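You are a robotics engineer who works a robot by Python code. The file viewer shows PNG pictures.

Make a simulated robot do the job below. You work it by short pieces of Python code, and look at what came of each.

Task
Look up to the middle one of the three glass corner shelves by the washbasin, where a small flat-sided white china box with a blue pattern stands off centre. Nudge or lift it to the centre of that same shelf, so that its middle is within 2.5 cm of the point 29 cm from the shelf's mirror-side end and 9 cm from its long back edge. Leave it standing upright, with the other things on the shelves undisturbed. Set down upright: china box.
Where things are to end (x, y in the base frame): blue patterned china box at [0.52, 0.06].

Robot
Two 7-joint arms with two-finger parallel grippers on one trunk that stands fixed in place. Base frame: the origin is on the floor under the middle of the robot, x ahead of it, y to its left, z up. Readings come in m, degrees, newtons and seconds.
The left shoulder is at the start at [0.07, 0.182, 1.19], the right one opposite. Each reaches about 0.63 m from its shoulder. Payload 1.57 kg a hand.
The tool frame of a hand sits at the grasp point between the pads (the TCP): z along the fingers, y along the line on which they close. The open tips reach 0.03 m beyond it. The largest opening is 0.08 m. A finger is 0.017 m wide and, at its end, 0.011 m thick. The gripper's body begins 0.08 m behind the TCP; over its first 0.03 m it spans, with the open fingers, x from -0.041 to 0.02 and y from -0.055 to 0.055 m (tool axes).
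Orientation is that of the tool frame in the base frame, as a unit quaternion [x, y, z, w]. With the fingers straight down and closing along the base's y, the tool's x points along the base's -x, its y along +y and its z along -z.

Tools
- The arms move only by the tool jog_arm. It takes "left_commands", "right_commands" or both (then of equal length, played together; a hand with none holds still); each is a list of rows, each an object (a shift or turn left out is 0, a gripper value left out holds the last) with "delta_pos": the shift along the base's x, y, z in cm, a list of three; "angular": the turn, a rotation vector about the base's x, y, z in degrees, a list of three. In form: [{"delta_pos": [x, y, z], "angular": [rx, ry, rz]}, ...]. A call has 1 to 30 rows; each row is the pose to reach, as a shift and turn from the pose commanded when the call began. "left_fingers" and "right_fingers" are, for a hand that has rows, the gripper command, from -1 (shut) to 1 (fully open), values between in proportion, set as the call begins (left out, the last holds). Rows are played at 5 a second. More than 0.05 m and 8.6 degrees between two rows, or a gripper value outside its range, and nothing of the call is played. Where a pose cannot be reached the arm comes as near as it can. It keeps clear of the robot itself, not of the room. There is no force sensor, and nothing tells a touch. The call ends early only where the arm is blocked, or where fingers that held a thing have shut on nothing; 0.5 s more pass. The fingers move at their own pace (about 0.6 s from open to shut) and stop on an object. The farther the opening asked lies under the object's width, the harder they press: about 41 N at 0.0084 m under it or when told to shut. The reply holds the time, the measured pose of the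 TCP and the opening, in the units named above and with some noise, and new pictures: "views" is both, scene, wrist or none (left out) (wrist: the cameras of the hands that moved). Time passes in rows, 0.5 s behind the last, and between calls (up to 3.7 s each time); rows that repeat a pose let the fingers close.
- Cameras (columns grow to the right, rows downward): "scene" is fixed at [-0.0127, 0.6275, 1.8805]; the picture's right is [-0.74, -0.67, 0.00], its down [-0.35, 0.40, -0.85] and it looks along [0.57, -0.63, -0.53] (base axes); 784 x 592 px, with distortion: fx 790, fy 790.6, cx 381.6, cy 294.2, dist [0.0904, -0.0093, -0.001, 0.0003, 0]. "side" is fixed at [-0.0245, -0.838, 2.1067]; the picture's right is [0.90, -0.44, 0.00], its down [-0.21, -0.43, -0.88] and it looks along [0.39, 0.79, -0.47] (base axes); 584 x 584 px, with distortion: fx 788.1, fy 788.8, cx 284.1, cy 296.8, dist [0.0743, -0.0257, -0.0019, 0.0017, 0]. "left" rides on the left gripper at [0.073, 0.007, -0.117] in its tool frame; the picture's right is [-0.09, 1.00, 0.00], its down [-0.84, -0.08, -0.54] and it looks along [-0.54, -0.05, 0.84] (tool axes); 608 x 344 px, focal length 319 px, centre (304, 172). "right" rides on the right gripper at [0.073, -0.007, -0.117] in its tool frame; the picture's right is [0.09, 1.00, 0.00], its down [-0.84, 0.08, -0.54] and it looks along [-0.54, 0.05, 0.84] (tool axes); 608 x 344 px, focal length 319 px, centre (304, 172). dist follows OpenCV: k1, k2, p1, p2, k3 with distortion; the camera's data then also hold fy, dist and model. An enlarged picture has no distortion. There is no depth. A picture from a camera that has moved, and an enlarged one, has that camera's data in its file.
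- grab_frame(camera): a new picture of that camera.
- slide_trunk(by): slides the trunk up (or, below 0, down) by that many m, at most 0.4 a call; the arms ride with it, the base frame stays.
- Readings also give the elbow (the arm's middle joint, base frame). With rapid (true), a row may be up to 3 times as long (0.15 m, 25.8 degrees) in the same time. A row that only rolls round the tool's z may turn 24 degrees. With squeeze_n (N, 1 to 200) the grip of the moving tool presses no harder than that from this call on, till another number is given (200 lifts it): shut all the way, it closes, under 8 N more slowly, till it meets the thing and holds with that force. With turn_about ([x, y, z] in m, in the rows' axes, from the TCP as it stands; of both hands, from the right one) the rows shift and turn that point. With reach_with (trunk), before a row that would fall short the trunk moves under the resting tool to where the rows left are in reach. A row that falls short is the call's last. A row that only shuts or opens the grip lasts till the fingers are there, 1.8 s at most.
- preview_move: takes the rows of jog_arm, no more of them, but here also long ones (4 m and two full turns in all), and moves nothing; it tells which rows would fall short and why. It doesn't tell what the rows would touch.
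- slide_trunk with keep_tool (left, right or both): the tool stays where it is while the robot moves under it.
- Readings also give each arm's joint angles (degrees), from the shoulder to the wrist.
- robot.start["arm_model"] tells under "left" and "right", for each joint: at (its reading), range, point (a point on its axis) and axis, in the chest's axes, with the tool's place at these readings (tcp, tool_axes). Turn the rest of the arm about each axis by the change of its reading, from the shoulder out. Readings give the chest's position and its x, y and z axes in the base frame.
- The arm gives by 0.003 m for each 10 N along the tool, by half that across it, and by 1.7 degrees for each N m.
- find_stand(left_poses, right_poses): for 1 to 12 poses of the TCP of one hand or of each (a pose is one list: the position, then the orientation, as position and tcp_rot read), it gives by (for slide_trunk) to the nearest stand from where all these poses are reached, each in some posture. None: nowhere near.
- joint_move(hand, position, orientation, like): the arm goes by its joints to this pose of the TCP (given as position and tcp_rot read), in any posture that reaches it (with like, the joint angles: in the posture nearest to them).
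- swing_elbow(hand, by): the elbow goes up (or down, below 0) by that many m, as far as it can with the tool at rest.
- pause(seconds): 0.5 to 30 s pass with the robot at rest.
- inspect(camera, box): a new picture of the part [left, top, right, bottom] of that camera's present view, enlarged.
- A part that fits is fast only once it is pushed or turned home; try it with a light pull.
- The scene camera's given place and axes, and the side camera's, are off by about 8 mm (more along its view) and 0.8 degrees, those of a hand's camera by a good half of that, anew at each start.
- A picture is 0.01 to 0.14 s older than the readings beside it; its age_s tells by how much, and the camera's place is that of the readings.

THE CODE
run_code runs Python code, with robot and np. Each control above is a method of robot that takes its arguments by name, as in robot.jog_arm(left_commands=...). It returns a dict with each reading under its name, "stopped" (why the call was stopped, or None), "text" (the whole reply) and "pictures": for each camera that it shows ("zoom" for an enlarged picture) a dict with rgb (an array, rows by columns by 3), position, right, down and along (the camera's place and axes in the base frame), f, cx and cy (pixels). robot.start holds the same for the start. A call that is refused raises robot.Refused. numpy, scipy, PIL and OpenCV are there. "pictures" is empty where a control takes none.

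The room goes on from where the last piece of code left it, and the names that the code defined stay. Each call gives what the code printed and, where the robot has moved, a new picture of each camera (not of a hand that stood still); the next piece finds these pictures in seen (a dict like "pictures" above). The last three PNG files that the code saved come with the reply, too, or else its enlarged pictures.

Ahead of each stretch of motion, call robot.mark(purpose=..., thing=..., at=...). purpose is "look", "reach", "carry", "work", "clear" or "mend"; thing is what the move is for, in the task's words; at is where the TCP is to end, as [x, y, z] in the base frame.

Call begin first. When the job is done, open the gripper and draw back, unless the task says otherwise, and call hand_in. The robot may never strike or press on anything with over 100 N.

Request:
begin()

```text
The code runs in /workdir/runs/start0.
time_s: 0.0
left_position: [0.4186, 0.1817, 1.2009]
left_tcp_rot: [-0.001, 1.0, -0.001, -0.001]
left_opening: 0.0803
left_joint angles: [127.9, 18.4, -106.2, 39.7, 116.2, -115.2, 22.1]
left_elbow: [0.2426, 0.2328, 1.315]
right_position: [0.2608, -0.1826, 1.2017]
right_tcp_rot: [0.0, 1.0, 0.0, 0.0]
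right_opening: 0.0801
right_joint angles: [140.7, 50.2, -91.2, 105.6, -45.6, 115.2, -114.5]
right_elbow: [0.1694, -0.3356, 1.3102]
trunk travel left (down, up): [-0.828, 0.112]
chest position: [0.0035, -0.0013, 1.1903]
chest axes: [[1.0, 0.0, -0.0026], [0.0, 1.0, 0.0003], [0.0026, -0.0003, 1.0]]
at 0 s; pictures: scene, right, left, side
```

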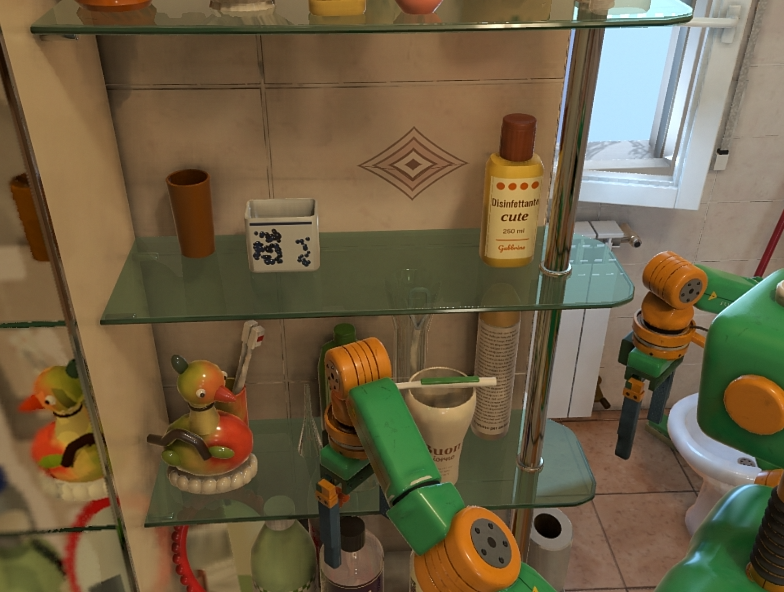

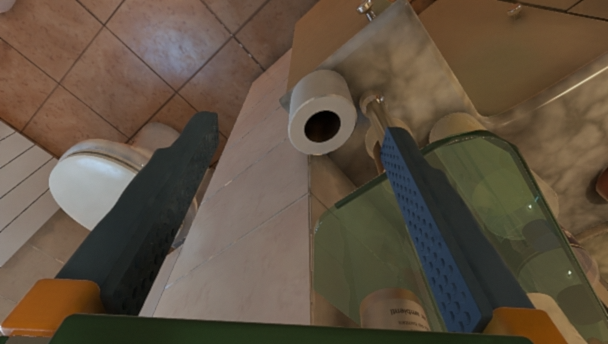

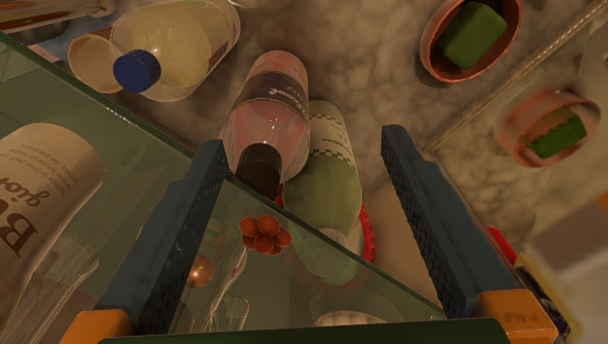

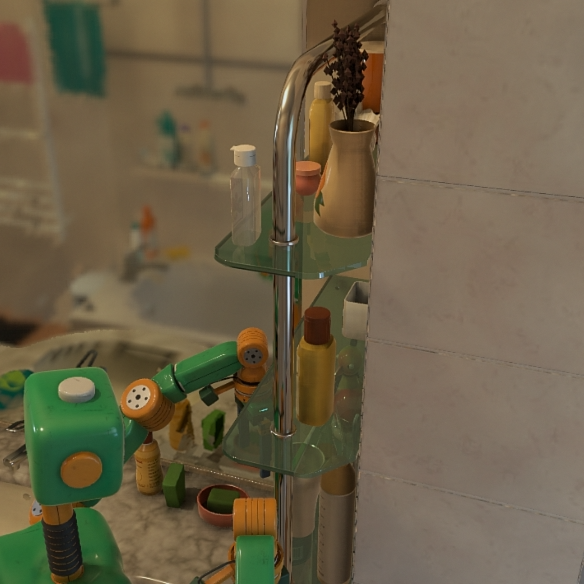

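```python
import json
from PIL import Image
S=robot.start
print(S.keys())
for k,v in S.items():
    if k not in('pictures','text'): print(k,v)
for k,p in S['pictures'].items():
    print(k,{a:b for a,b in p.items() if a!='rgb'})
z1=robot.inspect(camera='scene',box=[200,160,380,300])
z2=robot.inspect(camera='side',box=[280,250,400,370])
z3=robot.inspect(camera='side',box=[190,230,450,490])
for i,z in enumerate([z1,z2,z3]):
    p=z['pictures']['zoom']; print({a:b for a,b in p.items() if a!='rgb'},p['rgb'].shape)
    Image.fromarray(p['rgb']).save(f'z{i}.png')
```

```text
dict_keys(['stopped', 'text', 'time_s', 'left_position', 'left_tcp_rot', 'left_opening', 'left_joint angles', 'left_elbow', 'right_position', 'right_tcp_rot', 'right_opening', 'right_joint angles', 'right_elbow', 'trunk travel left (down, up)', 'chest position', 'chest axes', 'pictures', 'arm_model'])
stopped None
time_s 0.0
left_position [0.4186, 0.1817, 1.2009]
left_tcp_rot [-0.001, 1.0, -0.001, -0.001]
left_opening 0.0803
left_joint angles [127.9, 18.4, -106.2, 39.7, 116.2, -115.2, 22.1]
left_elbow [0.2426, 0.2328, 1.315]
right_position [0.2608, -0.1826, 1.2017]
right_tcp_rot [0.0, 1.0, 0.0, 0.0]
right_opening 0.0801
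right_joint angles [140.7, 50.2, -91.2, 105.6, -45.6, 115.2, -114.5]
right_elbow [0.1694, -0.3356, 1.3102]
trunk travel left (down, up) [-0.828, 0.112]
chest position [0.0035, -0.0013, 1.1903]
chest axes [[1.0, 0.0, -0.0026], [0.0, 1.0, 0.0003], [0.0026, -0.0003, 1.0]]
arm_model {'left': {'at': [127.85, 18.41, -106.2, 39.66, 116.17, -115.18, 22.14], 'range': [[-66.0, 170.0], [-23.0, 147.0], [-147.0, 147.0], [2.0, 144.0], [-164.0, 164.0], [-115.0, 115.0], [-172.0, 172.0]], 'point': [[0.067, 0.1302, -0.0001], [0.067, 0.1824, -0.0001], [0.1159, 0.2031, 0.0382], [0.2394, 0.231, 0.1267], [0.2971, 0.2294, 0.1633], [0.4119, 0.1831, 0.2221], [0.4121, 0.183, 0.1671]], 'axis': [[0.0, -1.0, 0.0003], [-0.6157, 0.0002, 0.788], [-0.7477, -0.316, -0.5841], [0.5218, 0.2645, -0.811], [-0.8378, 0.3382, -0.4287], [-0.3746, -0.9272, 0.0005], [-0.0031, 0.0018, 1.0]], 'slides': [False, False, False, False, False, False, False], 'tcp': [0.4126, 0.1827, 0.0121], 'tool_axes': [[-1.0, -0.0025, -0.0031], [-0.0025, 1.0, -0.0018], [0.0031, -0.0018, -1.0]]}, 'right': {'at': [140.65, 50.15, -91.16, 105.6, -45.64, 115.19, -114.49], 'range': [[-66.0, 170.0], [-23.0, 147.0], [-147.0, 147.0], [2.0, 144.0], [-164.0, 164.0], [-115.0, 115.0], [-172.0, 172.0]], 'point': [[0.067, -0.1294, 0.0], [0.067, -0.1817, 0.0], [0.0935, -0.2319, 0.0326], [0.1666, -0.335, 0.1216], [0.2025, -0.2945, 0.1633], [0.2536, -0.1816, 0.2218], [0.2539, -0.1816, 0.1668]], 'axis': [[0.0, -1.0, 0.0003], [0.775, -0.0002, -0.632], [0.405, -0.7676, 0.4968], [-0.765, 0.0131, 0.6439], [0.3734, 0.8236, 0.4269], [-0.91, 0.4146, -0.0039], [0.0041, -0.0004, -1.0]], 'slides': [False, False, False, False, False, False, False], 'tcp': [0.2545, -0.1817, 0.0118], 'tool_axes': [[-1.0, 0.0, -0.0041], [0.0, 1.0, -0.0004], [0.0041, -0.0004, -1.0]]}}
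scene {'position': array([-0.0127,  0.6275,  1.8805]), 'right': array([-0.7442, -0.6679,  0.    ]), 'down': array([-0.355 ,  0.3956, -0.8471]), 'along': array([ 0.5658, -0.6304, -0.5315]), 'f': 790.0, 'cx': 381.6, 'cy': 294.2, 'fy': 790.6, 'dist': array([ 0.0904, -0.0093, -0.001 ,  0.0003,  0.    ]), 'model': 'radial', 'age_s': 0.027}
right {'position': array([ 0.1875, -0.1895,  1.3182]), 'right': array([-0.0919,  0.9958,  0.0014]), 'down': array([0.8366, 0.0764, 0.5426]), 'along': array([ 0.5401,  0.0509, -0.84  ]), 'f': 318.8, 'cx': 304.0, 'cy': 172.0, 'age_s': 0.042}
left {'position': array([0.3455, 0.1892, 1.3166]), 'right': array([ 8.94e-02,  9.96e-01, -8.00e-04]), 'down': array([ 0.8384, -0.0749,  0.5399]), 'along': array([ 0.5376, -0.049 , -0.8417]), 'f': 318.8, 'cx': 304.0, 'cy': 172.0, 'age_s': 0.024}
side {'position': array([-0.0245, -0.838 ,  2.1067]), 'right': array([ 0.8983, -0.4393,  0.    ]), 'down': array([-0.2086, -0.4265, -0.8801]), 'along': array([ 0.3867,  0.7906, -0.4748]), 'f': 788.1, 'cx': 284.1, 'cy': 296.8, 'fy': 788.8, 'dist': array([ 0.0743, -0.0257, -0.0019,  0.0017,  0.    ]), 'model': 'radial', 'age_s': 0.041}
{'position': array([-0.0127,  0.6275,  1.8805]), 'right': array([-0.7442, -0.6679,  0.    ]), 'down': array([-0.355 ,  0.3956, -0.8471]), 'along': array([ 0.5658, -0.6304, -0.5315]), 'f': 3347.5, 'cx': 778.4, 'cy': 566.3, 'age_s': 0.027} (591, 784, 3)
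{'position': array([-0.0245, -0.838 ,  2.1067]), 'right': array([ 0.8983, -0.4393,  0.    ]), 'down': array([-0.2086, -0.4265, -0.8801]), 'along': array([ 0.3867,  0.7906, -0.4748]), 'f': 3841.2, 'cx': 20.0, 'cy': 227.6, 'age_s': 0.041} (584, 584, 3)
{'position': array([-0.0245, -0.838 ,  2.1067]), 'right': array([ 0.8983, -0.4393,  0.    ]), 'down': array([-0.2086, -0.4265, -0.8801]), 'along': array([ 0.3867,  0.7906, -0.4748]), 'f': 1775.5, 'cx': 211.8, 'cy': 150.2, 'age_s': 0.041} (584, 584, 3)
at 0 s; pictures: z0.png, z1.png, z2.png
```

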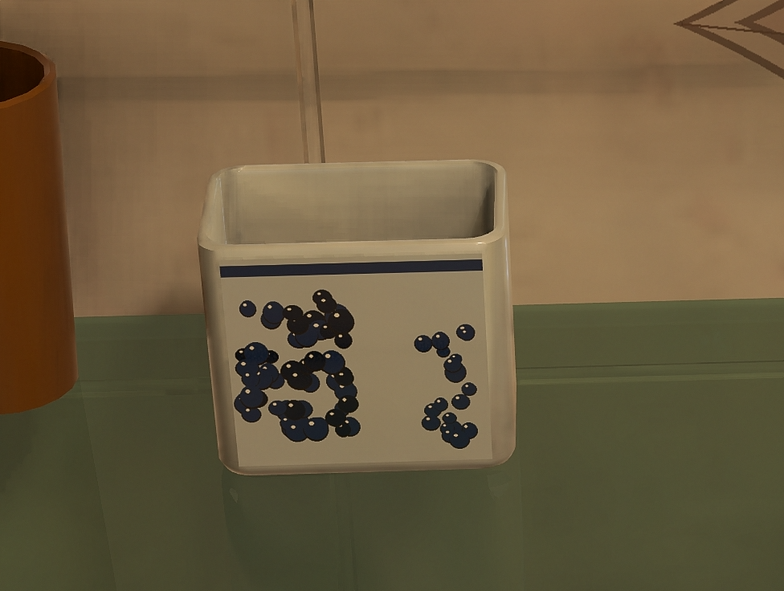

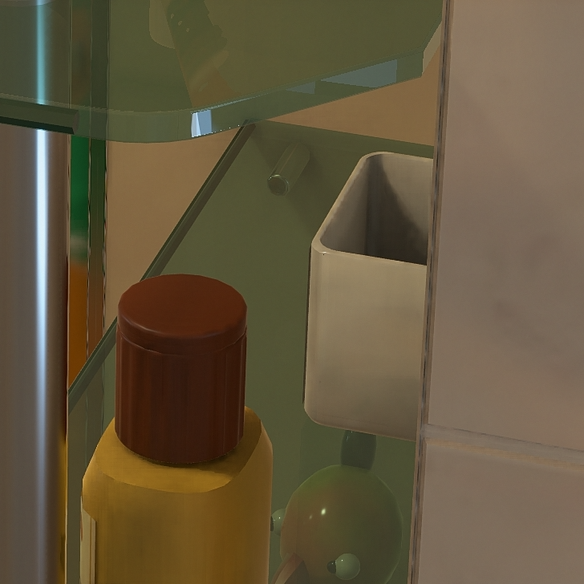

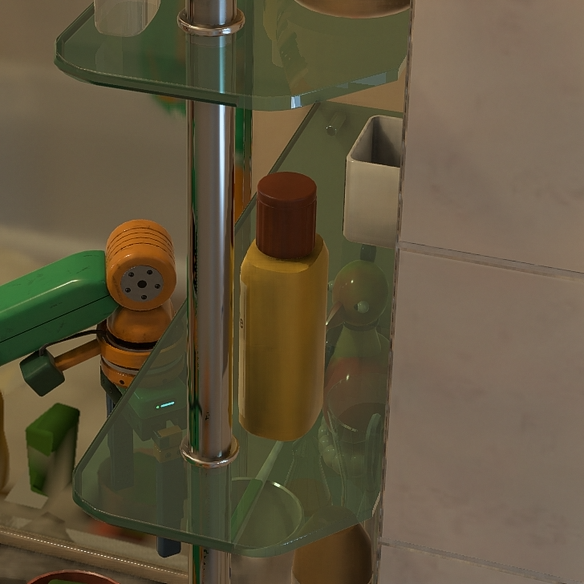

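```python
import cv2
def ray(p,u,v):
    if 'dist' in p and p.get('dist') is not None:
        K=np.array([[p['f'],0,p['cx']],[0,p.get('fy',p['f']),p['cy']],[0,0,1]])
        x,y=cv2.undistortPoints(np.array([[[u,v]]],float),K,np.array(p['dist']))[0,0]
    else:
        x=(u-p['cx'])/p['f'];y=(v-p['cy'])/p['f']
    d=np.array(p['along'])+x*np.array(p['right'])+y*np.array(p['down'])
    return np.array(p['position']),d/np.linalg.norm(d)
def tri(*rs):
    A=0;b=0
    for o,d in rs:
        M=np.eye(3)-np.outer(d,d);A=A+M;b=b+M@o
    X=np.linalg.solve(A,b)
    return X.round(4),[round(float(np.linalg.norm(np.cross(X-o,d))),4) for o,d in rs]
def onz(r,z):
    o,d=r;return o+d*(z-o[2])/d[2]
def proj(p,X):
    d=np.array(X)-p['position'];x=d@p['right']/(d@p['along']);y=d@p['down']/(d@p['along'])
    if p.get('dist') is not None:
        k1,k2,p1,p2,k3=p['dist'];r2=x*x+y*y;s=1+k1*r2+k2*r2*r2
        x,y=x*s+2*p1*x*y+p2*(r2+2*x*x),y*s+p1*(r2+2*y*y)+2*p2*x*y
    return np.array([p['cx']+p['f']*x,p['cy']+p.get('fy',p['f'])*y])
Z1,Z2,Z3=[z['pictures']['zoom'] for z in(z1,z2,z3)]
SC,SD=S['pictures']['scene'],S['pictures']['side']
print('FRtop',tri(ray(Z1,503,238),ray(Z2,315,248)))
print('FLtop',tri(ray(Z1,202,243),ray(Z2,367,155)))
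print('FRbot',tri(ray(Z1,510,461),ray(Z2,308,417)))
print('cap',tri(ray(SC,519,119),ray(Z2,182,304)))
print('collar',tri(ray(SC,556,270),ray(Z3,210,452)))
print('shelf FL',tri(ray(SC,101,320),ray(Z2,250,120)))
a=robot.inspect(camera='scene',box=[80,150,300,340])
b=robot.inspect(camera='scene',box=[440,100,680,330])
c=robot.inspect(camera='scene',box=[0,0,784,592])
Z4,Z5,Z6=[z['pictures']['zoom'] for z in(a,b,c)]
for i,p in enumerate([Z4,Z5,Z6]):
    Image.fromarray(p['rgb']).save(f'z{i}.png')
```

```text
FRtop (array([0.5459, 0.1099, 1.5034]), [0.0012, 0.0012])
FLtop (array([0.598 , 0.163 , 1.5029]), [0.0005, 0.0005])
FRbot (array([0.5464, 0.1107, 1.4385]), [0.001, 0.001])
cap (array([ 0.4081, -0.0517,  1.5993]), [0.0006, 0.0006])
collar (array([ 0.3511, -0.0666,  1.436 ]), [0.0006, 0.0006])
shelf FL (array([0.6413, 0.321 , 1.4337]), [0.0011, 0.0011])
at 0 s; pictures: z0.png, z1.png, z2.png
```

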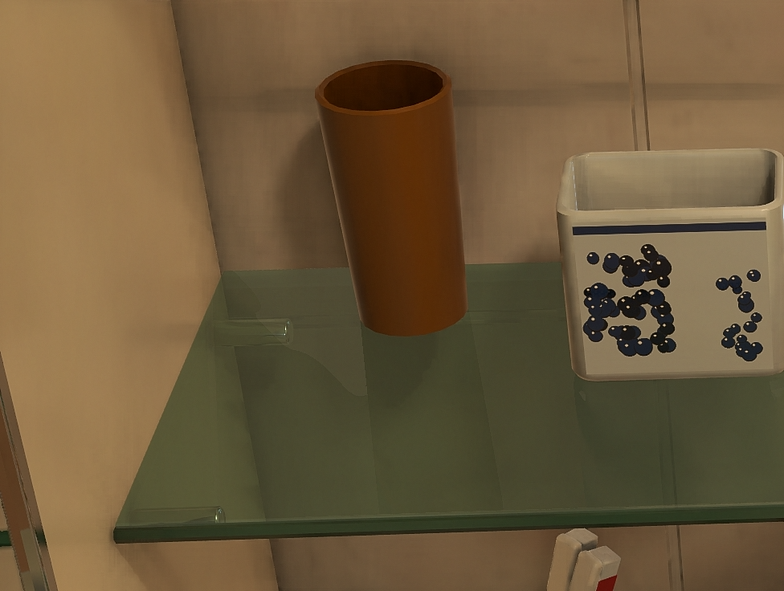

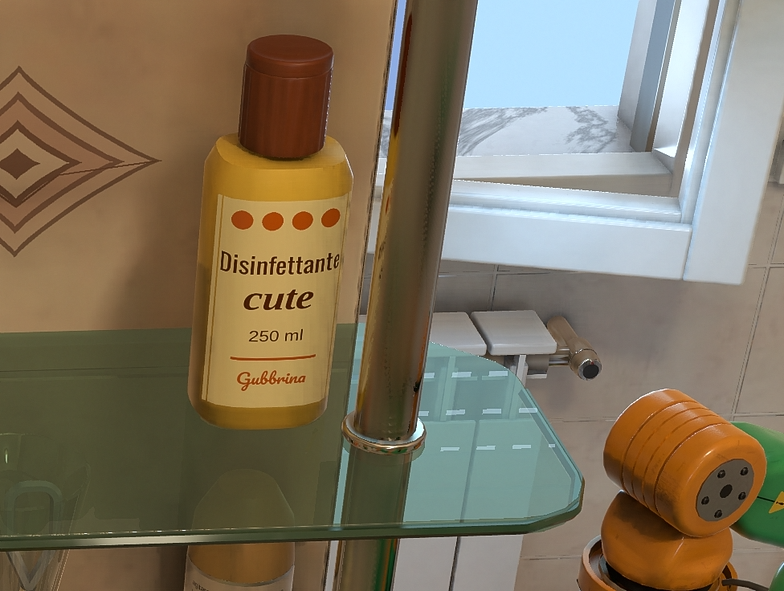

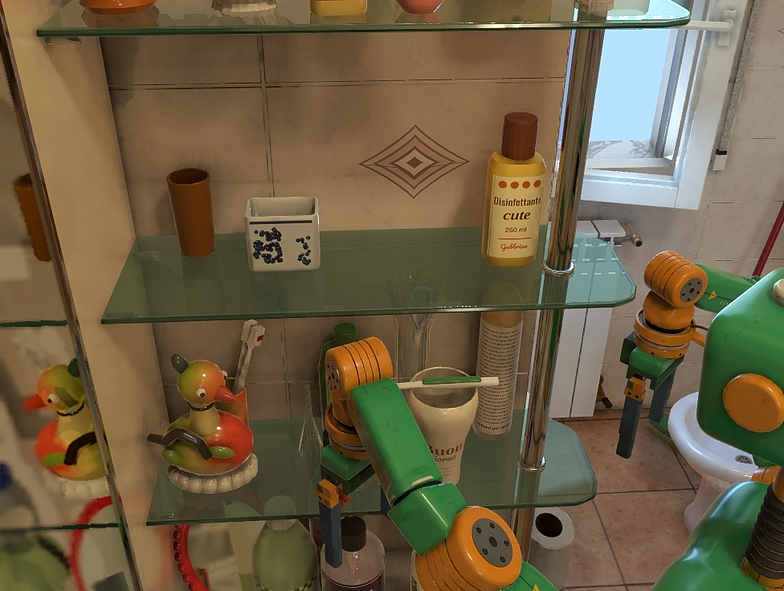

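```python
np.set_printoptions(precision=4,suppress=True)
zs=1.434
P={}
P['BL']=onz(ray(Z4,222,271),zs);P['FL']=onz(ray(Z4,115,529),zs)
P['Bm']=onz(ray(Z4,555,261),zs);P['Fm']=onz(ray(Z4,780,506),zs)
P['Br']=onz(ray(Z5,180,328),zs);P['Fr']=onz(ray(Z5,500,520),zs);P['Fr2']=onz(ray(Z5,0,537),zs)
P['end']=onz(ray(Z5,583,478),zs);P['end2']=onz(ray(Z5,516,378),zs)
for k in P:print(k,P[k])
u=P['Fr']-P['FL'];u/=np.linalg.norm(u);print(u,np.degrees(np.arctan2(u[1],u[0])))
u2=P['Br']-P['BL'];u2/=np.linalg.norm(u2);print(u2)
n=np.array([u[1],-u[0],0]);print('n',n)
for k in P:print(k,(P[k]-P['BL'])@u,(P[k]-P['BL'])@n)
print('target',P['BL']+.29*u+.09*n)
zt=1.503
pts={'FL':(199,249),'FR':(510,238),'BR':(503,158),'BL':(212,167)}
B={k:onz(ray(Z1,*v),zt) for k,v in pts.items()}
for k in B:print(k,B[k],(B[k]-P['BL'])@u,(B[k]-P['BL'])@n)
print(np.mean(list(B.values()),0))
print('box bottom front',onz(ray(Z1,245,475),zs),onz(ray(Z1,495,465),zs))
c=onz(ray(Z4,413,312),zs);print('cup',c,(c-P['BL'])@u,(c-P['BL'])@n)
c=np.array([.4081,-.0517,zs]);print('bottle',c,(c-P['BL'])@u,(c-P['BL'])@n)
# upper and lower shelf: front-left corner above/below middle's
for name,uv in (('up',(31,28)),('low',(145,522))):
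    print(name,tri(ray(SC,*uv),(P['FL'],np.array([0,0,1.]))))
for h in('left','right'):
    X=np.array(S[h+'_position']);print(h,(X-P['BL'])@u,(X-P['BL'])@n)
    for s in(-1,1): print(proj(SC,X+[0,s*.0455,-.03]),proj(SD,X+[0,s*.0455,-.03]))
a=robot.inspect(camera='scene',box=[280,320,500,590])
b=robot.inspect(camera='scene',box=[580,240,760,480])
c=robot.inspect(camera='side',box=[170,310,330,500])
Z7,Z8,Z9=[z['pictures']['zoom'] for z in(a,b,c)]
for i,(p,h) in enumerate([(Z7,'left'),(Z8,'right'),(Z9,'left')]):
    im=p['rgb'].copy();X=np.array(S[h+'_position'])
    for s in(-1,1):
        for dx in(-.0085,.0085):
            for dy in(.04,.051):
                cv2.circle(im,tuple(proj(p,X+[dx,s*dy,-.03]).round().astype(int).tolist()),2,(255,0,0),-1)
    for d in([0,0,.21],[0,0,.155],[0,0,0],[-.073,0,.117]):
        cv2.circle(im,tuple(proj(p,X+d).round().astype(int).tolist()),3,(255,0,255),-1)
    Image.fromarray(im).save(f'z{i}.png')
```

```text
BL [0.7661 0.1983 1.434 ]
FL [0.639  0.3223 1.434 ]
Bm [0.6773 0.1075 1.434 ]
Fm [0.4886 0.1693 1.434 ]
Br [ 0.478  -0.0927  1.434 ]
Fr [ 0.2819 -0.0424  1.434 ]
Fr2 [0.4242 0.1022 1.434 ]
end [ 0.2722 -0.0947  1.434 ]
end2 [ 0.3354 -0.1546  1.434 ]
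[-0.6996 -0.7146  0.    ] -134.39153330656893
[-0.7035 -0.7107  0.    ]
n [-0.7146  0.6996  0.    ]
BL 0.0 0.0
FL 0.00029253537815556867 0.17762782279070677
Bm 0.12697836943306962 -2.433862945859087e-05
Fm 0.21479864568129478 0.17798627038075732
Br 0.40944024757260644 0.00228065124901046
Fr 0.5106275973700523 0.17762782279070674
Fr2 0.30778698076558797 0.1770870886308353
end 0.554897198418352 0.14795567369154325
end2 0.5533919575323606 0.060924064091689004
target [0.4989 0.054  1.434 ]
FL [0.5966 0.1654 1.503 ] 0.14203721721684534 0.09814181337812741
FR [0.5432 0.1092 1.503 ] 0.2195812162150428 0.09701400177688964
BR [0.5783 0.0776 1.503 ] 0.21759019530301912 0.049797243473952243
BL [0.6311 0.1324 1.503 ] 0.14154336621501062 0.05039625817516864
[0.5873 0.1212 1.503 ]
box bottom front [0.5969 0.1578 1.434 ] [0.5518 0.1104 1.434 ]
cup [0.685  0.1692 1.434 ] 0.07747868161264825 0.03757124902493482
bottle [ 0.4081 -0.0517  1.434 ] 0.42905256935880204 0.08094531515837473
up (array([0.6388, 0.3221, 1.7158]), [0.0003, 0.0003])
low (array([0.639 , 0.3223, 1.1455]), [0.0, 0.0])
left 0.25492516001053195 0.23671904629960397
[387.7361 510.8675] [267.1012 476.9106]
[332.682  558.7245] [246.2872 446.8356]
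right 0.6256354330795786 0.09463025912386372
[656.4585 417.3254] [275.4362 684.8991]
[623.7913 452.5801] [247.2439 630.5793]
at 0 s; pictures: z0.png, z1.png, z2.png
```

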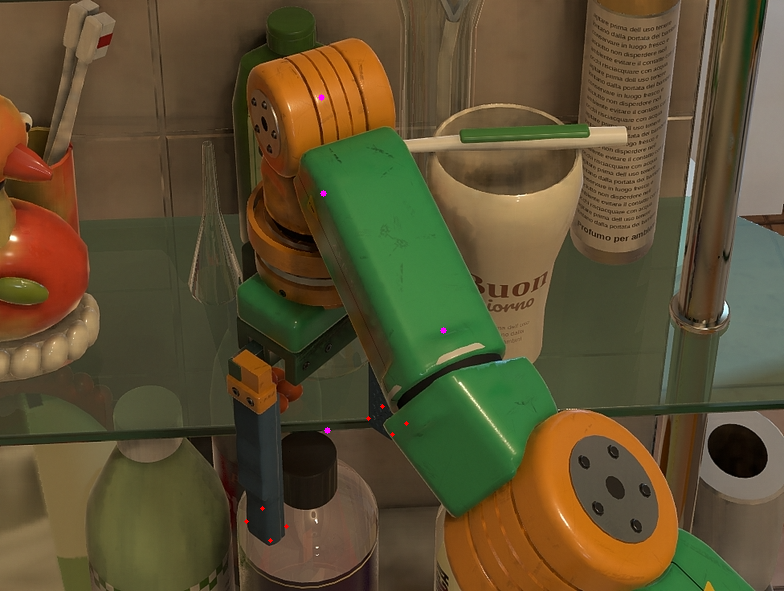

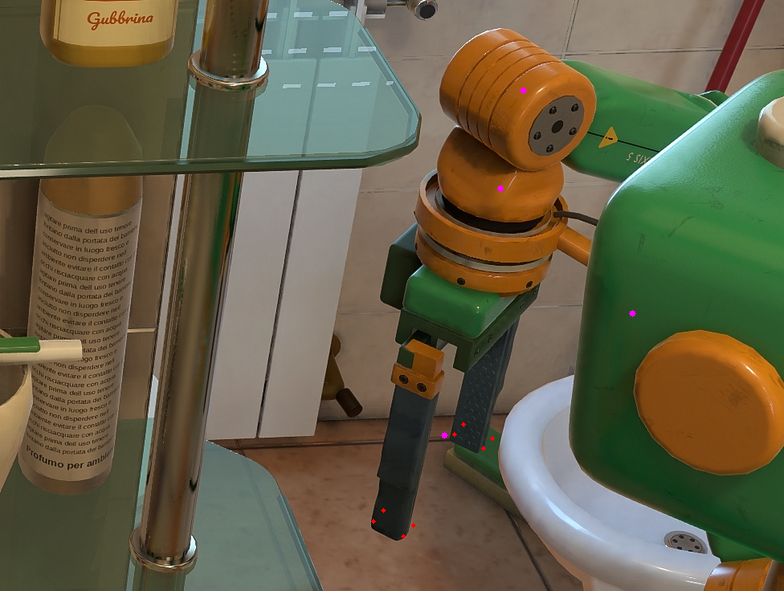

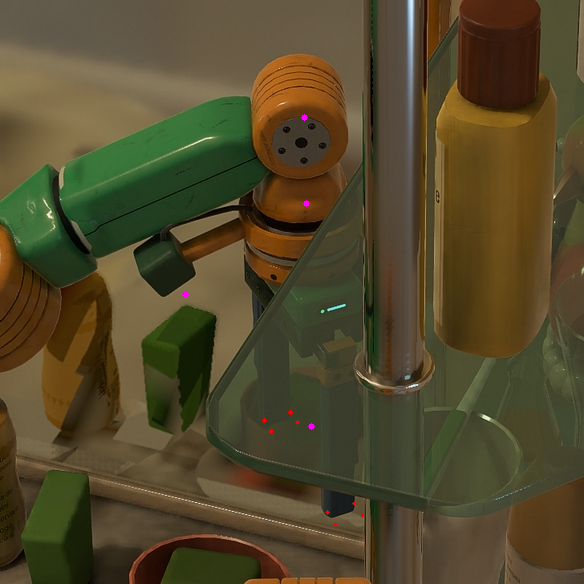

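```python
a=robot.inspect(camera='scene',box=[295,470,425,580])
b=robot.inspect(camera='scene',box=[590,365,710,470])
c=robot.inspect(camera='side',box=[200,380,310,490])
ZA,ZB,ZC=[z['pictures']['zoom'] for z in(a,b,c)]
for i,(p,h) in enumerate([(ZA,'left'),(ZB,'right'),(ZC,'left')]):
    im=np.clip(255*(p['rgb']/255.)**.65,0,255).astype(np.uint8);X=np.array(S[h+'_position'])
    for s in(-1,1):
        for dx in(-.0085,.0085):
            for dy in(.04,.051):
                q=proj(p,X+[dx,s*dy,-.03]);print(i,s,dx,dy,q)
                cv2.circle(im,tuple(q.round().astype(int).tolist()),2,(255,0,0),-1)
    Image.fromarray(im).save(f'z{i}.png')
```

```text
0 -1 -0.0085 0.04 [555.9266 256.3986]
0 -1 -0.0085 0.051 [589.8417 227.0355]
0 -1 0.0085 0.04 [496.6259 215.7915]
0 -1 0.0085 0.051 [530.6316 187.0289]
0 1 -0.0085 0.04 [293.0477 483.9945]
0 1 -0.0085 0.051 [254.5054 517.3638]
0 1 0.0085 0.04 [233.2229 438.5825]
0 1 0.0085 0.051 [194.6302 471.225 ]
1 -1 -0.0085 0.04 [452.5444 321.1932]
1 -1 -0.0085 0.051 [473.2046 298.2995]
1 -1 0.0085 0.04 [385.6165 289.5215]
1 -1 0.0085 0.051 [406.5226 267.0353]
1 1 -0.0085 0.04 [293.7721 497.1303]
1 1 -0.0085 0.051 [270.695  522.7022]
1 1 0.0085 0.04 [225.0354 462.239 ]
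1 1 0.0085 0.051 [201.7074 487.3302]
2 -1 -0.0085 0.04 [325.7675 511.1271]
2 -1 -0.0085 0.051 [339.6786 531.3709]
2 -1 0.0085 0.04 [372.1959 495.9927]
2 -1 0.0085 0.051 [386.3324 516.0454]
2 1 -0.0085 0.04 [229.6155 371.2037]
2 1 -0.0085 0.051 [217.0466 352.9131]
2 1 0.0085 0.04 [274.462  357.3579]
2 1 0.0085 0.051 [261.6833 339.2315]
at 0 s; pictures: z0.png, z1.png, z2.png
```

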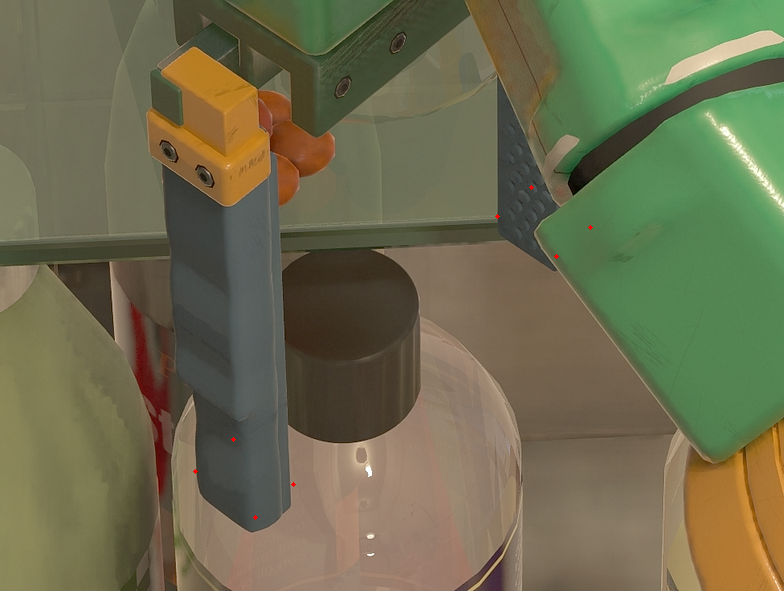

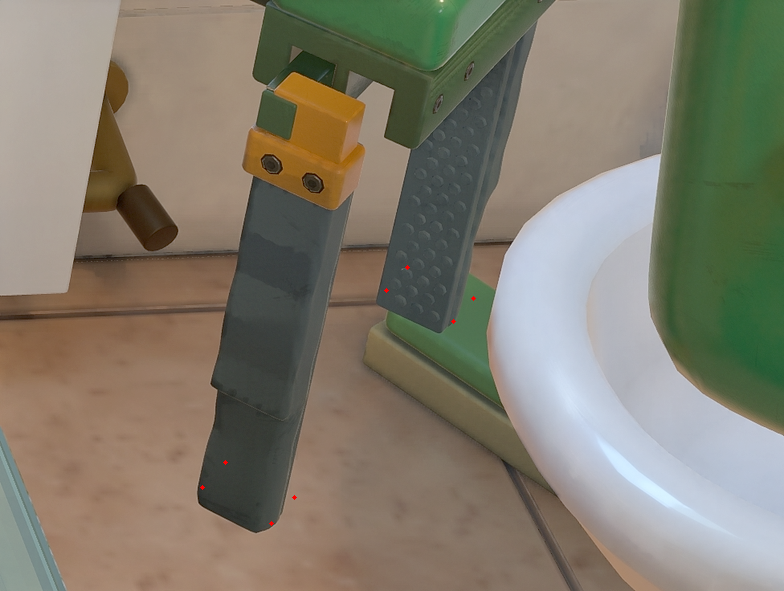

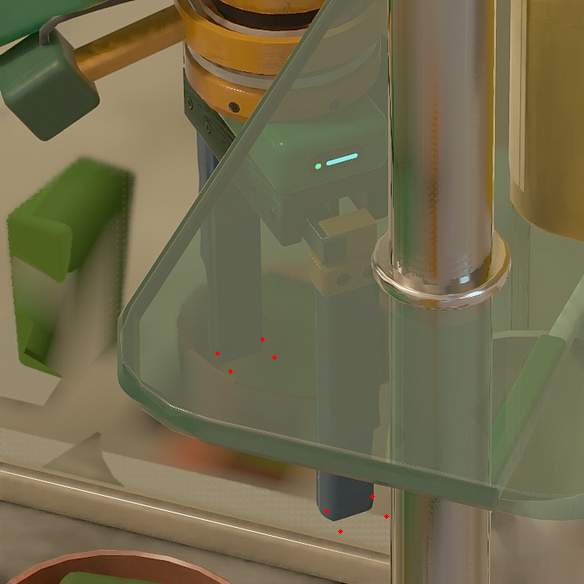

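```python
from scipy.spatial.transform import Rotation as Rot, Slerp
from scipy.optimize import least_squares
AM=S['arm_model']
def fk(h,q,chest=None,axes=None):
    m=AM[h];R=np.eye(3);t=np.zeros(3);pts=[];axs=[]
    for i in range(7):
        p=np.array(m['point'][i]);a=np.array(m['axis'][i]);a=a/np.linalg.norm(a)
        pts.append(R@p+t);axs.append(R@a)
        Ri=Rot.from_rotvec(a*np.radians(q[i]-m['at'][i])).as_matrix()
        t=R@(p-Ri@p)+t;R=R@Ri
    C=np.array(S['chest axes'] if axes is None else axes).T;c=np.array(S['chest position'] if chest is None else chest)
    T=R@np.array(m['tcp'])+t;RT=R@np.array(m['tool_axes']).T
    return C@T+c,C@RT,np.array(pts)@C.T+c,np.array(axs)@C.T
a=robot.inspect(camera='side',box=[110,310,280,440])
b=robot.inspect(camera='side',box=[200,474,310,584])
c=robot.inspect(camera='scene',box=[300,325,560,592])
ZD,ZE,ZF=[z['pictures']['zoom'] for z in(a,b,c)]
for i,(p,h) in enumerate([(ZD,'left'),(ZE,'right'),(ZF,'left')]):
    im=p['rgb'].copy();T,RT,pts,axs=fk(h,S[h+'_joint angles']);print(T,pts)
    for j in(3,5):
        for s in np.arange(-.04,.041,.01):
            cv2.circle(im,tuple(proj(p,pts[j]+s*axs[j]).round().astype(int).tolist()),2,(255,0,255),-1)
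    Image.fromarray(im).save(f'z{i}.png')
```

```text
[0.416  0.1812 1.2016] [[0.0705 0.1289 1.1901]
 [0.0705 0.1811 1.1901]
 [0.1195 0.2018 1.2283]
 [0.2431 0.2296 1.3166]
 [0.3009 0.228  1.3531]
 [0.4158 0.1815 1.4116]
 [0.4158 0.1815 1.3566]]
[ 0.2579 -0.1832  1.2014] [[ 0.0705 -0.1307  1.1901]
 [ 0.0705 -0.183   1.1901]
 [ 0.097  -0.2332  1.2226]
 [ 0.1702 -0.3365  1.3113]
 [ 0.2063 -0.296   1.353 ]
 [ 0.2576 -0.1832  1.4114]
 [ 0.2577 -0.1832  1.3564]]
[0.416  0.1812 1.2016] [[0.0705 0.1289 1.1901]
 [0.0705 0.1811 1.1901]
 [0.1195 0.2018 1.2283]
 [0.2431 0.2296 1.3166]
 [0.3009 0.228  1.3531]
 [0.4158 0.1815 1.4116]
 [0.4158 0.1815 1.3566]]
at 0 s; pictures: z0.png, z1.png, z2.png
```

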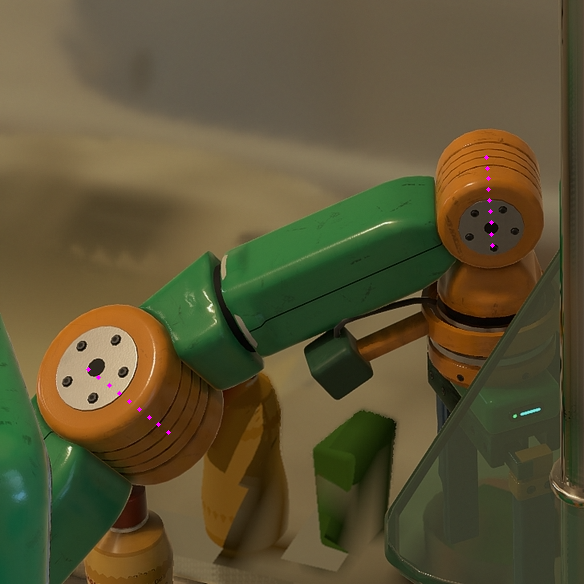

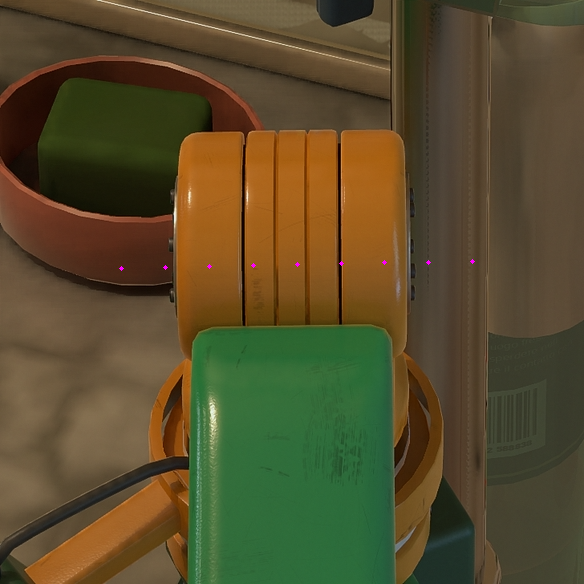

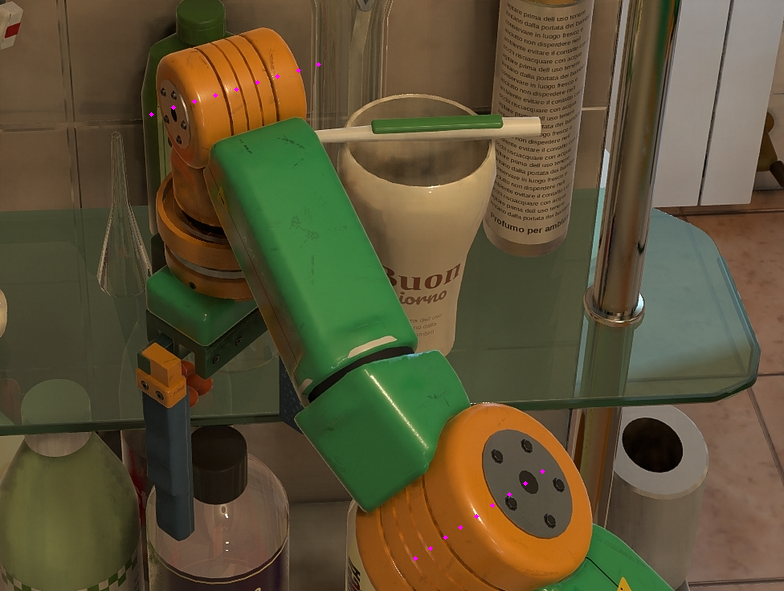

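```python
def adj(p,x):
    R=Rot.from_rotvec(x[3:6]).as_matrix();q=dict(p)
    q['position']=p['position']+x[:3]
    for k in('right','down','along'):q[k]=R@p[k]
    return q
XL=np.array(S['left_position']);XR=np.array(S['right_position'])
TL,RL,pl,al=fk('left',S['left_joint angles']);TR,RR,pr,ar=fk('right',S['right_joint angles'])
wl=pl[5]+XL-TL;wr=pr[5]+XR-TR;el=np.array(S['left_elbow'])
known=[(0,ZA,XL+[.008,-.04,-.03],(499,229)),(0,ZA,XL+[-.008,-.04,-.03],(555,271)),(0,ZA,XL+[-.008,.051,-.03],(253,533)),
(0,ZB,XR+[.008,-.04,-.03],(377,302)),(0,ZB,XR+[-.008,-.04,-.03],(441,333)),(0,ZB,XR+[-.008,.051,-.03],(260,535)),
(1,ZC,XL+[-.008,-.051,-.03],(329,523)),(1,ZE,wr,(292,245))]
pairs=[(Z1,(503,238),Z2,(315,248)),(Z1,(202,243),Z2,(367,155)),(Z5,(290,50),Z2,(182,304)),(Z4,(115,529),Z2,(250,120))]
def res(x):
    r=[]
    for c,p,X,uv in known:
        o,d=ray(adj(p,x[6*c:6*c+6]),*uv);r+=list(np.cross(X-o,d)/.001)
    for c,p,X,uv in[(0,ZF,wl-x[12]*al[5],(174,116)),(1,ZD,wl+x[12]*al[5],(491,228)),(0,ZF,el-x[13]*al[3],(528,482)),(1,ZD,el-x[13]*al[3],(96,367)),(0,Z8,wr+x[12]*ar[5],(558,127))]:
        o,d=ray(adj(p,x[6*c:6*c+6]),*uv);r+=list(np.cross(X-o,d)/.0015)
    for p,a,q,b in pairs:
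        o1,d1=ray(adj(p,x[:6]),*a);o2,d2=ray(adj(q,x[6:12]),*b);nn=np.cross(d1,d2);r.append((o1-o2)@nn/np.linalg.norm(nn)/.001)
    for c in(0,1): r+=list(x[6*c:6*c+3]/.006)+list(x[6*c+3:6*c+6]/np.radians(.55))
    return np.array(r)
sol=least_squares(res,np.r_[np.zeros(12),.028,.035]);cal=sol.x;print(cal,sol.cost)
sc=lambda p:adj(p,cal[:6]);sd=lambda p:adj(p,cal[6:12])
for p,a,q,b in pairs+[(Z1,(510,461),Z2,(308,417))]:print(tri(ray(sc(p),*a),ray(sd(q),*b)))
a=robot.inspect(camera='scene',box=[235,190,335,280]);ZG=a['pictures']['zoom'];Image.fromarray(ZG['rgb']).save('z0.png');print(ZG['f'])
```

```text
[-0.0004  0.005   0.0014 -0.004  -0.0032 -0.0045 -0.003  -0.0089  0.0048
 -0.0034 -0.0081  0.0052  0.0277  0.0337] 11.564292048978047
(array([0.5468, 0.1081, 1.5063]), [0.0005, 0.0005])
(array([0.5989, 0.1617, 1.506 ]), [0.0011, 0.0011])
(array([ 0.4079, -0.0553,  1.6021]), [0.0002, 0.0002])
(array([0.6425, 0.3208, 1.4363]), [0.0002, 0.0002])
(array([0.5477, 0.1085, 1.4409]), [0.0005, 0.0005])
5206.2
at 0 s; pictures: z0.png
```

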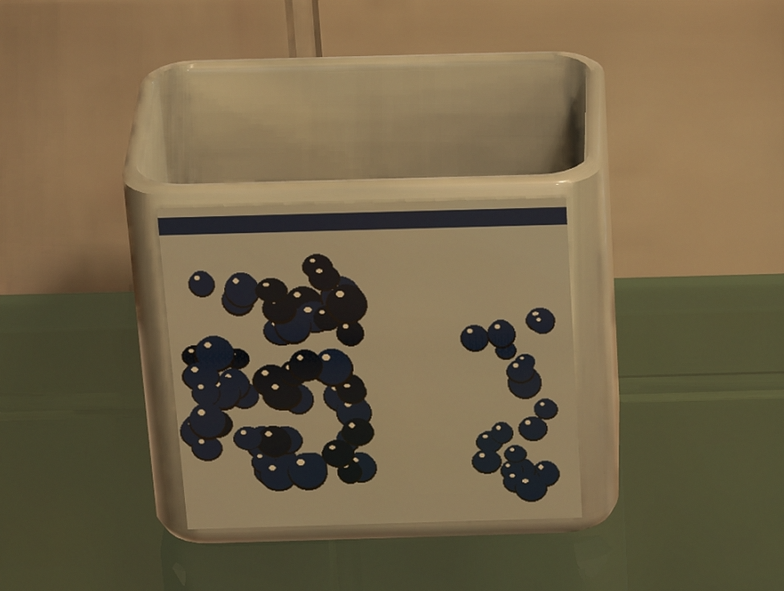

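```python
def boxpts(x,y,yaw,w,d,h,z0,r=.008,ch=.001):
    o=[]
    for z,ins in((0,ch),(ch,0),(h-ch,0),(h,ch)):
        for k,(sx,sy) in enumerate(((1,1),(-1,1),(-1,-1),(1,-1))):
            for a in np.linspace(0,np.pi/2,7)+k*np.pi/2:
                o.append([sx*(w/2-r)+(r-ins)*np.cos(a),sy*(d/2-r)+(r-ins)*np.sin(a),z])
    return Rot.from_euler('z',yaw).apply(o)+[x,y,z0]
from scipy.spatial import ConvexHull
def sil(p,pts,uvs):
    H=ConvexHull(np.array([proj(p,X) for X in pts])).equations
    return (np.array(uvs)@H[:,:2].T+H[:,2]).max(1)
g=[(124,182),(134,290),(156,505),(190,543),(400,538),(580,532),(619,490),(614,280),(608,170),(604,76),(560,52),(380,56),(190,61),(141,88),(132,135),(152,69),(594,59),(610,520),(165,533)]
s2=[(311,246),(305,405),(325,424),(410,438),(380,152),(430,157),(338,199),(358,163)]
def rb(x):
    pts=boxpts(*x[:7],r=x[7]);return np.r_[sil(sc(ZG),pts,g),.4*sil(sd(Z2),pts+[0,0,x[8]],s2),x[8]/.002]
sb=least_squares(rb,[.588,.12,np.radians(45.5),.076,.047,.07,1.436,.008,0],x_scale=.01,diff_step=None);print(sb.x,np.degrees(sb.x[2]),sb.fun.round(1))
zs=sb.x[6]
P={k:onz(ray(sc(p),*uv),zs) for k,(p,uv) in dict(BL=(Z4,(222,271)),FL=(Z4,(115,529)),Br=(Z5,(180,328)),Fr=(Z5,(500,520)),end=(Z5,(583,478))).items()}
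u=P['Fr']-P['FL'];u/=np.linalg.norm(u);n=np.array([u[1],-u[0],0]);O=P['BL']
un=lambda X:np.array([(np.array(X)-O)@u,(np.array(X)-O)@n,X[2]])
print(u,n,O,{k:un(v) for k,v in P.items()},un([.52,.06,0]),O+.29*u+.09*n,un([*sb.x[:2],0]))
def Rtool(yaw,pitch):
    z=np.array([np.cos(np.radians(yaw))*np.cos(np.radians(pitch)),np.sin(np.radians(yaw))*np.cos(np.radians(pitch)),-np.sin(np.radians(pitch))])
    x=np.array([0,0,1.]);x=x-z*(x@z);x/=np.linalg.norm(x)
    return Rot.from_matrix(np.c_[x,np.cross(z,x),z])
C=np.array([*sb.x[:2],zs]);G=np.array([.514,.059,zs])
for pitch in(0,5,10,15):
    R=Rtool(-44.5,pitch);q=list(R.as_quat());z=R.as_matrix()[:,2]
    ps=[C+.012*n+[0,0,.045],C+.012*n+[0,0,.06],G+.012*n+[0,0,.045],C+.09*n+[0,0,.055],G+.12*n+[0,0,.06]]
    print(pitch,[round(float(np.linalg.norm(p-.21*z-[.073,.181,1.302])),3) for p in ps],robot.find_stand(left_poses=[list(map(float,list(p)+q)) for p in ps])['text'])
print(np.linalg.norm(pl[3]-pl[1]),np.linalg.norm(pl[5]-pl[3]))
```

```text
[0.59   0.1188 0.7871 0.0778 0.0504 0.0666 1.4393 0.0071 0.0011] 45.10032790495051 [-0.4  0.5  0.2 -0.1  0.7  0.3  0.6  0.3 -0.5 -0.2 -0.5  0.  -0.2 -0.2
 -0.4  1.3 -0.1 -0.2 -0.8  0.4 -0.4 -0.  -0.6 -0.7  0.3 -0.2  0.2  0.6]
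[-0.702  -0.7121  0.    ] [-0.7121  0.702   0.    ] [0.7658 0.1976 1.4393] {'BL': array([0.    , 0.    , 1.4393]), 'FL': array([0.0006, 0.1792, 1.4393]), 'Br': array([0.4099, 0.0022, 1.4393]), 'Fr': array([0.5105, 0.1792, 1.4393]), 'end': array([0.5549, 0.1493, 1.4393])} [0.2705 0.0784 0.    ] [0.4981 0.0543 1.4393] [0.1795 0.0699 0.    ]
0 [0.413, 0.42, 0.338, 0.388, 0.305] by: None
5 [0.422, 0.429, 0.349, 0.398, 0.318] by: None
10 [0.432, 0.44, 0.361, 0.409, 0.331] by: None
15 [0.443, 0.451, 0.374, 0.42, 0.344] by: None
0.21945901267110046 0.20285979727480843
at 0 s; pictures: scene, side
```

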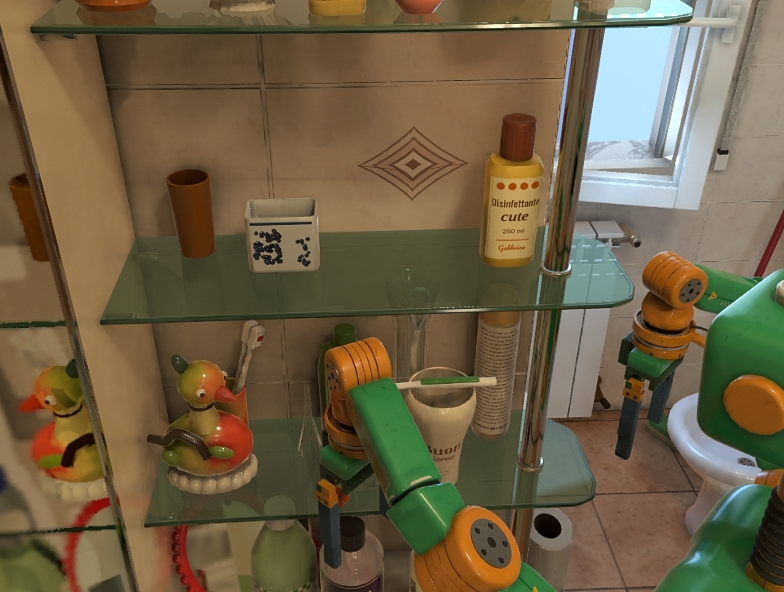

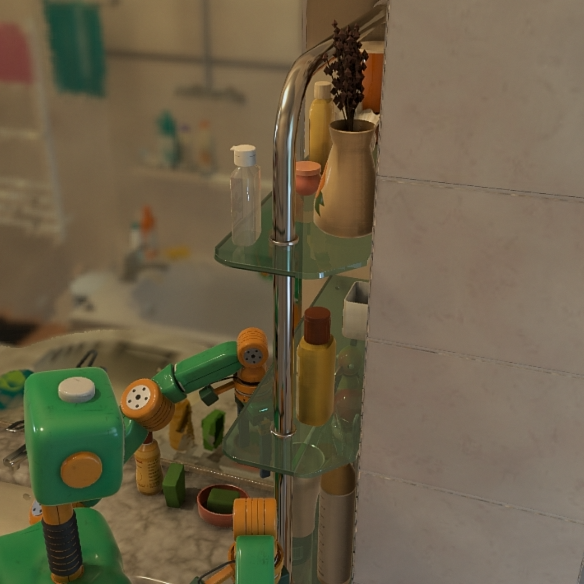

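```python
W=lambda a,b,z:O+a*u+b*n+np.array([0,0,z])
yaw0=np.degrees(np.arctan2(-n[1],-n[0]));print(yaw0)
def RT3(yaw,pitch,roll): return Rtool(yaw,pitch)*Rot.from_euler('z',-roll,degrees=True)
print(RT3(yaw0,0,30).as_matrix())
chestUp=np.array(S['chest position'])+[0,0,.11]
lo,hi=np.array(AM['left']['range']).T
def ik(p,R,q0,chest=chestUp,w=1e-4):
    def r(q):
        T,M,_,_=fk('left',q,chest)
        return np.r_[(T+[.0026,.0005,-.0007]-p)*100,Rot.from_matrix(M@R.as_matrix().T).as_rotvec()*20,(q-q0)*w]
    s=least_squares(r,np.clip(q0,lo+.01,hi-.01),bounds=(lo,hi));return s.x,np.linalg.norm(s.fun[:6])
q0=np.array(S['left_joint angles'])
for dy,pitch,roll,nn in[(0,0,30,.09),(4,0,30,.09),(6,0,30,.09),(8,0,30,.09),(4,-4,30,.09),(6,-4,30,.09),(8,-4,30,.09),(8,-4,30,.085)]:
    R=RT3(yaw0+dy,pitch,roll);p=W(.163,nn,.063);z=R.as_matrix()[:,2]
    q,e=ik(p,R,np.array([115,20,-106,25,60,-60,-100.]))
    print(dy,pitch,roll,nn,round(np.linalg.norm(p-.21*z-[.073,.181,1.301]),4),q.round(0),round(e,3),robot.find_stand(left_poses=[list(map(float,list(p)+list(R.as_quat())))])['text'])
for s in([115,20,-106,25,160,-60,100],[115,20,-106,25,160,-60,-100],[115,20,-106,25,0,60,0],[115,20,-60,25,116,-60,160],[115,20,-60,25,116,-60,-160]):
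    q,e=ik(p,R,np.array(s,float));print(q.round(0),round(e,3))
print((R*Rot.from_quat(S['left_tcp_rot']).inv()).as_rotvec(degrees=True))
```

```text
-44.59016186944234
[[ 0.351  -0.608   0.7121]
 [ 0.3561 -0.6167 -0.702 ]
 [ 0.866   0.5     0.    ]]
0 0 30 0.09 0.4311 [ 101.   28.  -37.   50.   90.  -54. -172.] 2.69 by: None
4 0 30 0.09 0.4201 [ 102.   28.  -40.   49.   90.  -53. -172.] 1.658 by: None
6 0 30 0.09 0.4148 [ 103.   28.  -41.   48.   90.  -52. -172.] 1.142 by: None
8 0 30 0.09 0.4097 [ 104.   28.  -43.   47.   90.  -51. -172.] 0.628 by: None
4 -4 30 0.09 0.4135 [  98.   29.  -38.   53.   90.  -49. -172.] 1.568 by: None
6 -4 30 0.09 0.4082 [  99.   29.  -39.   52.   90.  -48. -172.] 1.051 by: None
8 -4 30 0.09 0.403 [ 100.   29.  -41.   52.   90.  -47. -172.] 0.533 by: None
8 -4 30 0.085 0.4053 [ 100.   29.  -41.   51.   90.  -46. -172.] 0.628 by: None
[ 124.   33. -105.   44.  164.  -31.  160.] 0.0
[ 100.   29.  -41.   51.   90.  -46. -172.] 0.628
[ 124.   32. -107.   44.  -14.   31.  -21.] 0.0
[115.  33. -82.  44. 135. -35. 172.] 0.0
[ 100.   29.  -41.   51.   90.  -46. -172.] 0.628
[-107.2032   70.4482  119.4949]
at 0 s; pictures: scene, side
```

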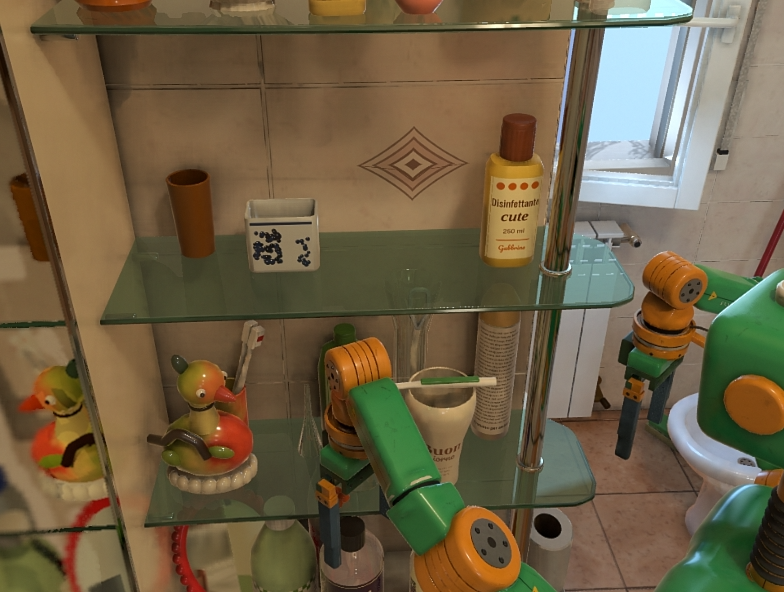

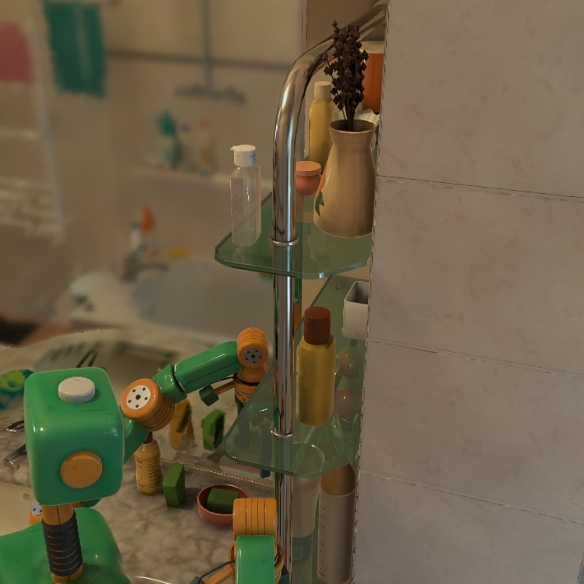

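```python
for q4 in(2,10,15,20,25,30,40,50):
    q=q0.copy();q[3]=q4;pp=fk('left',q)[2];print(q4,np.linalg.norm(pp[5]-pp[1]))
def fs(p,R): return robot.find_stand(left_poses=[list(map(float,list(p)+list(R.as_quat())))])['text']
for dy,pitch,roll,uu,nn in[(8,-4,30,.163,.10),(8,-4,30,.163,.12),(8,-4,30,.163,.15),(8,-4,30,.163,.2),(12,-4,30,.163,.09),(16,-4,30,.163,.09),(20,-4,30,.163,.09),(25,-4,30,.163,.09),(0,0,30,.27,.1),(8,-4,210,.163,.09),(8,-4,0,.163,.09)]:
    R=RT3(yaw0+dy,pitch,roll);p=W(uu,nn,.063);z=R.as_matrix()[:,2]
    print(dy,pitch,roll,uu,nn,round(np.linalg.norm(p-.21*z-[.073,.181,1.301]),4),fs(p,R))
R=RT3(yaw0+6,-3,30);p=W(.163,.09,.063);R0=Rot.from_quat(S['left_tcp_rot'])
print(robot.preview_move(left_commands=[dict(delta_pos=list((p-XL)*100),angular=list((R*R0.inv()).as_rotvec(degrees=True)))])['text'])
```

```text
2 0.42064522892165856
10 0.4222401441016423
15 0.4221940286864508
20 0.4213454828270596
25 0.41969612901735004
30 0.4172491214939664
40 0.4099823841276294
50 0.3996008554162713
8 -4 30 0.163 0.1 0.3986 by: None
8 -4 30 0.163 0.12 0.3902 by: 0.1
8 -4 30 0.163 0.15 0.3794 by: 0.1
8 -4 30 0.163 0.2 0.366 by: 0.1
12 -4 30 0.163 0.09 0.3934 by: 0.1
16 -4 30 0.163 0.09 0.3847 by: 0.1
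20 -4 30 0.163 0.09 0.3772 by: 0.1
25 -4 30 0.163 0.09 0.3693 by: 0.1
0 0 30 0.27 0.1 0.3494 by: 0.1
8 -4 210 0.163 0.09 0.403 by: None
8 -4 0 0.163 0.09 0.403 by: None
left hand would fall short: row 1 (row 1: the arm would meet the robot's body; short by 0.345 m and 173.0 degrees; the last pose is in reach with the trunk moved by 0.1 m; with reach_with the robot looks for a place from which the rows are in reach)
at 0 s; pictures: scene, side
```

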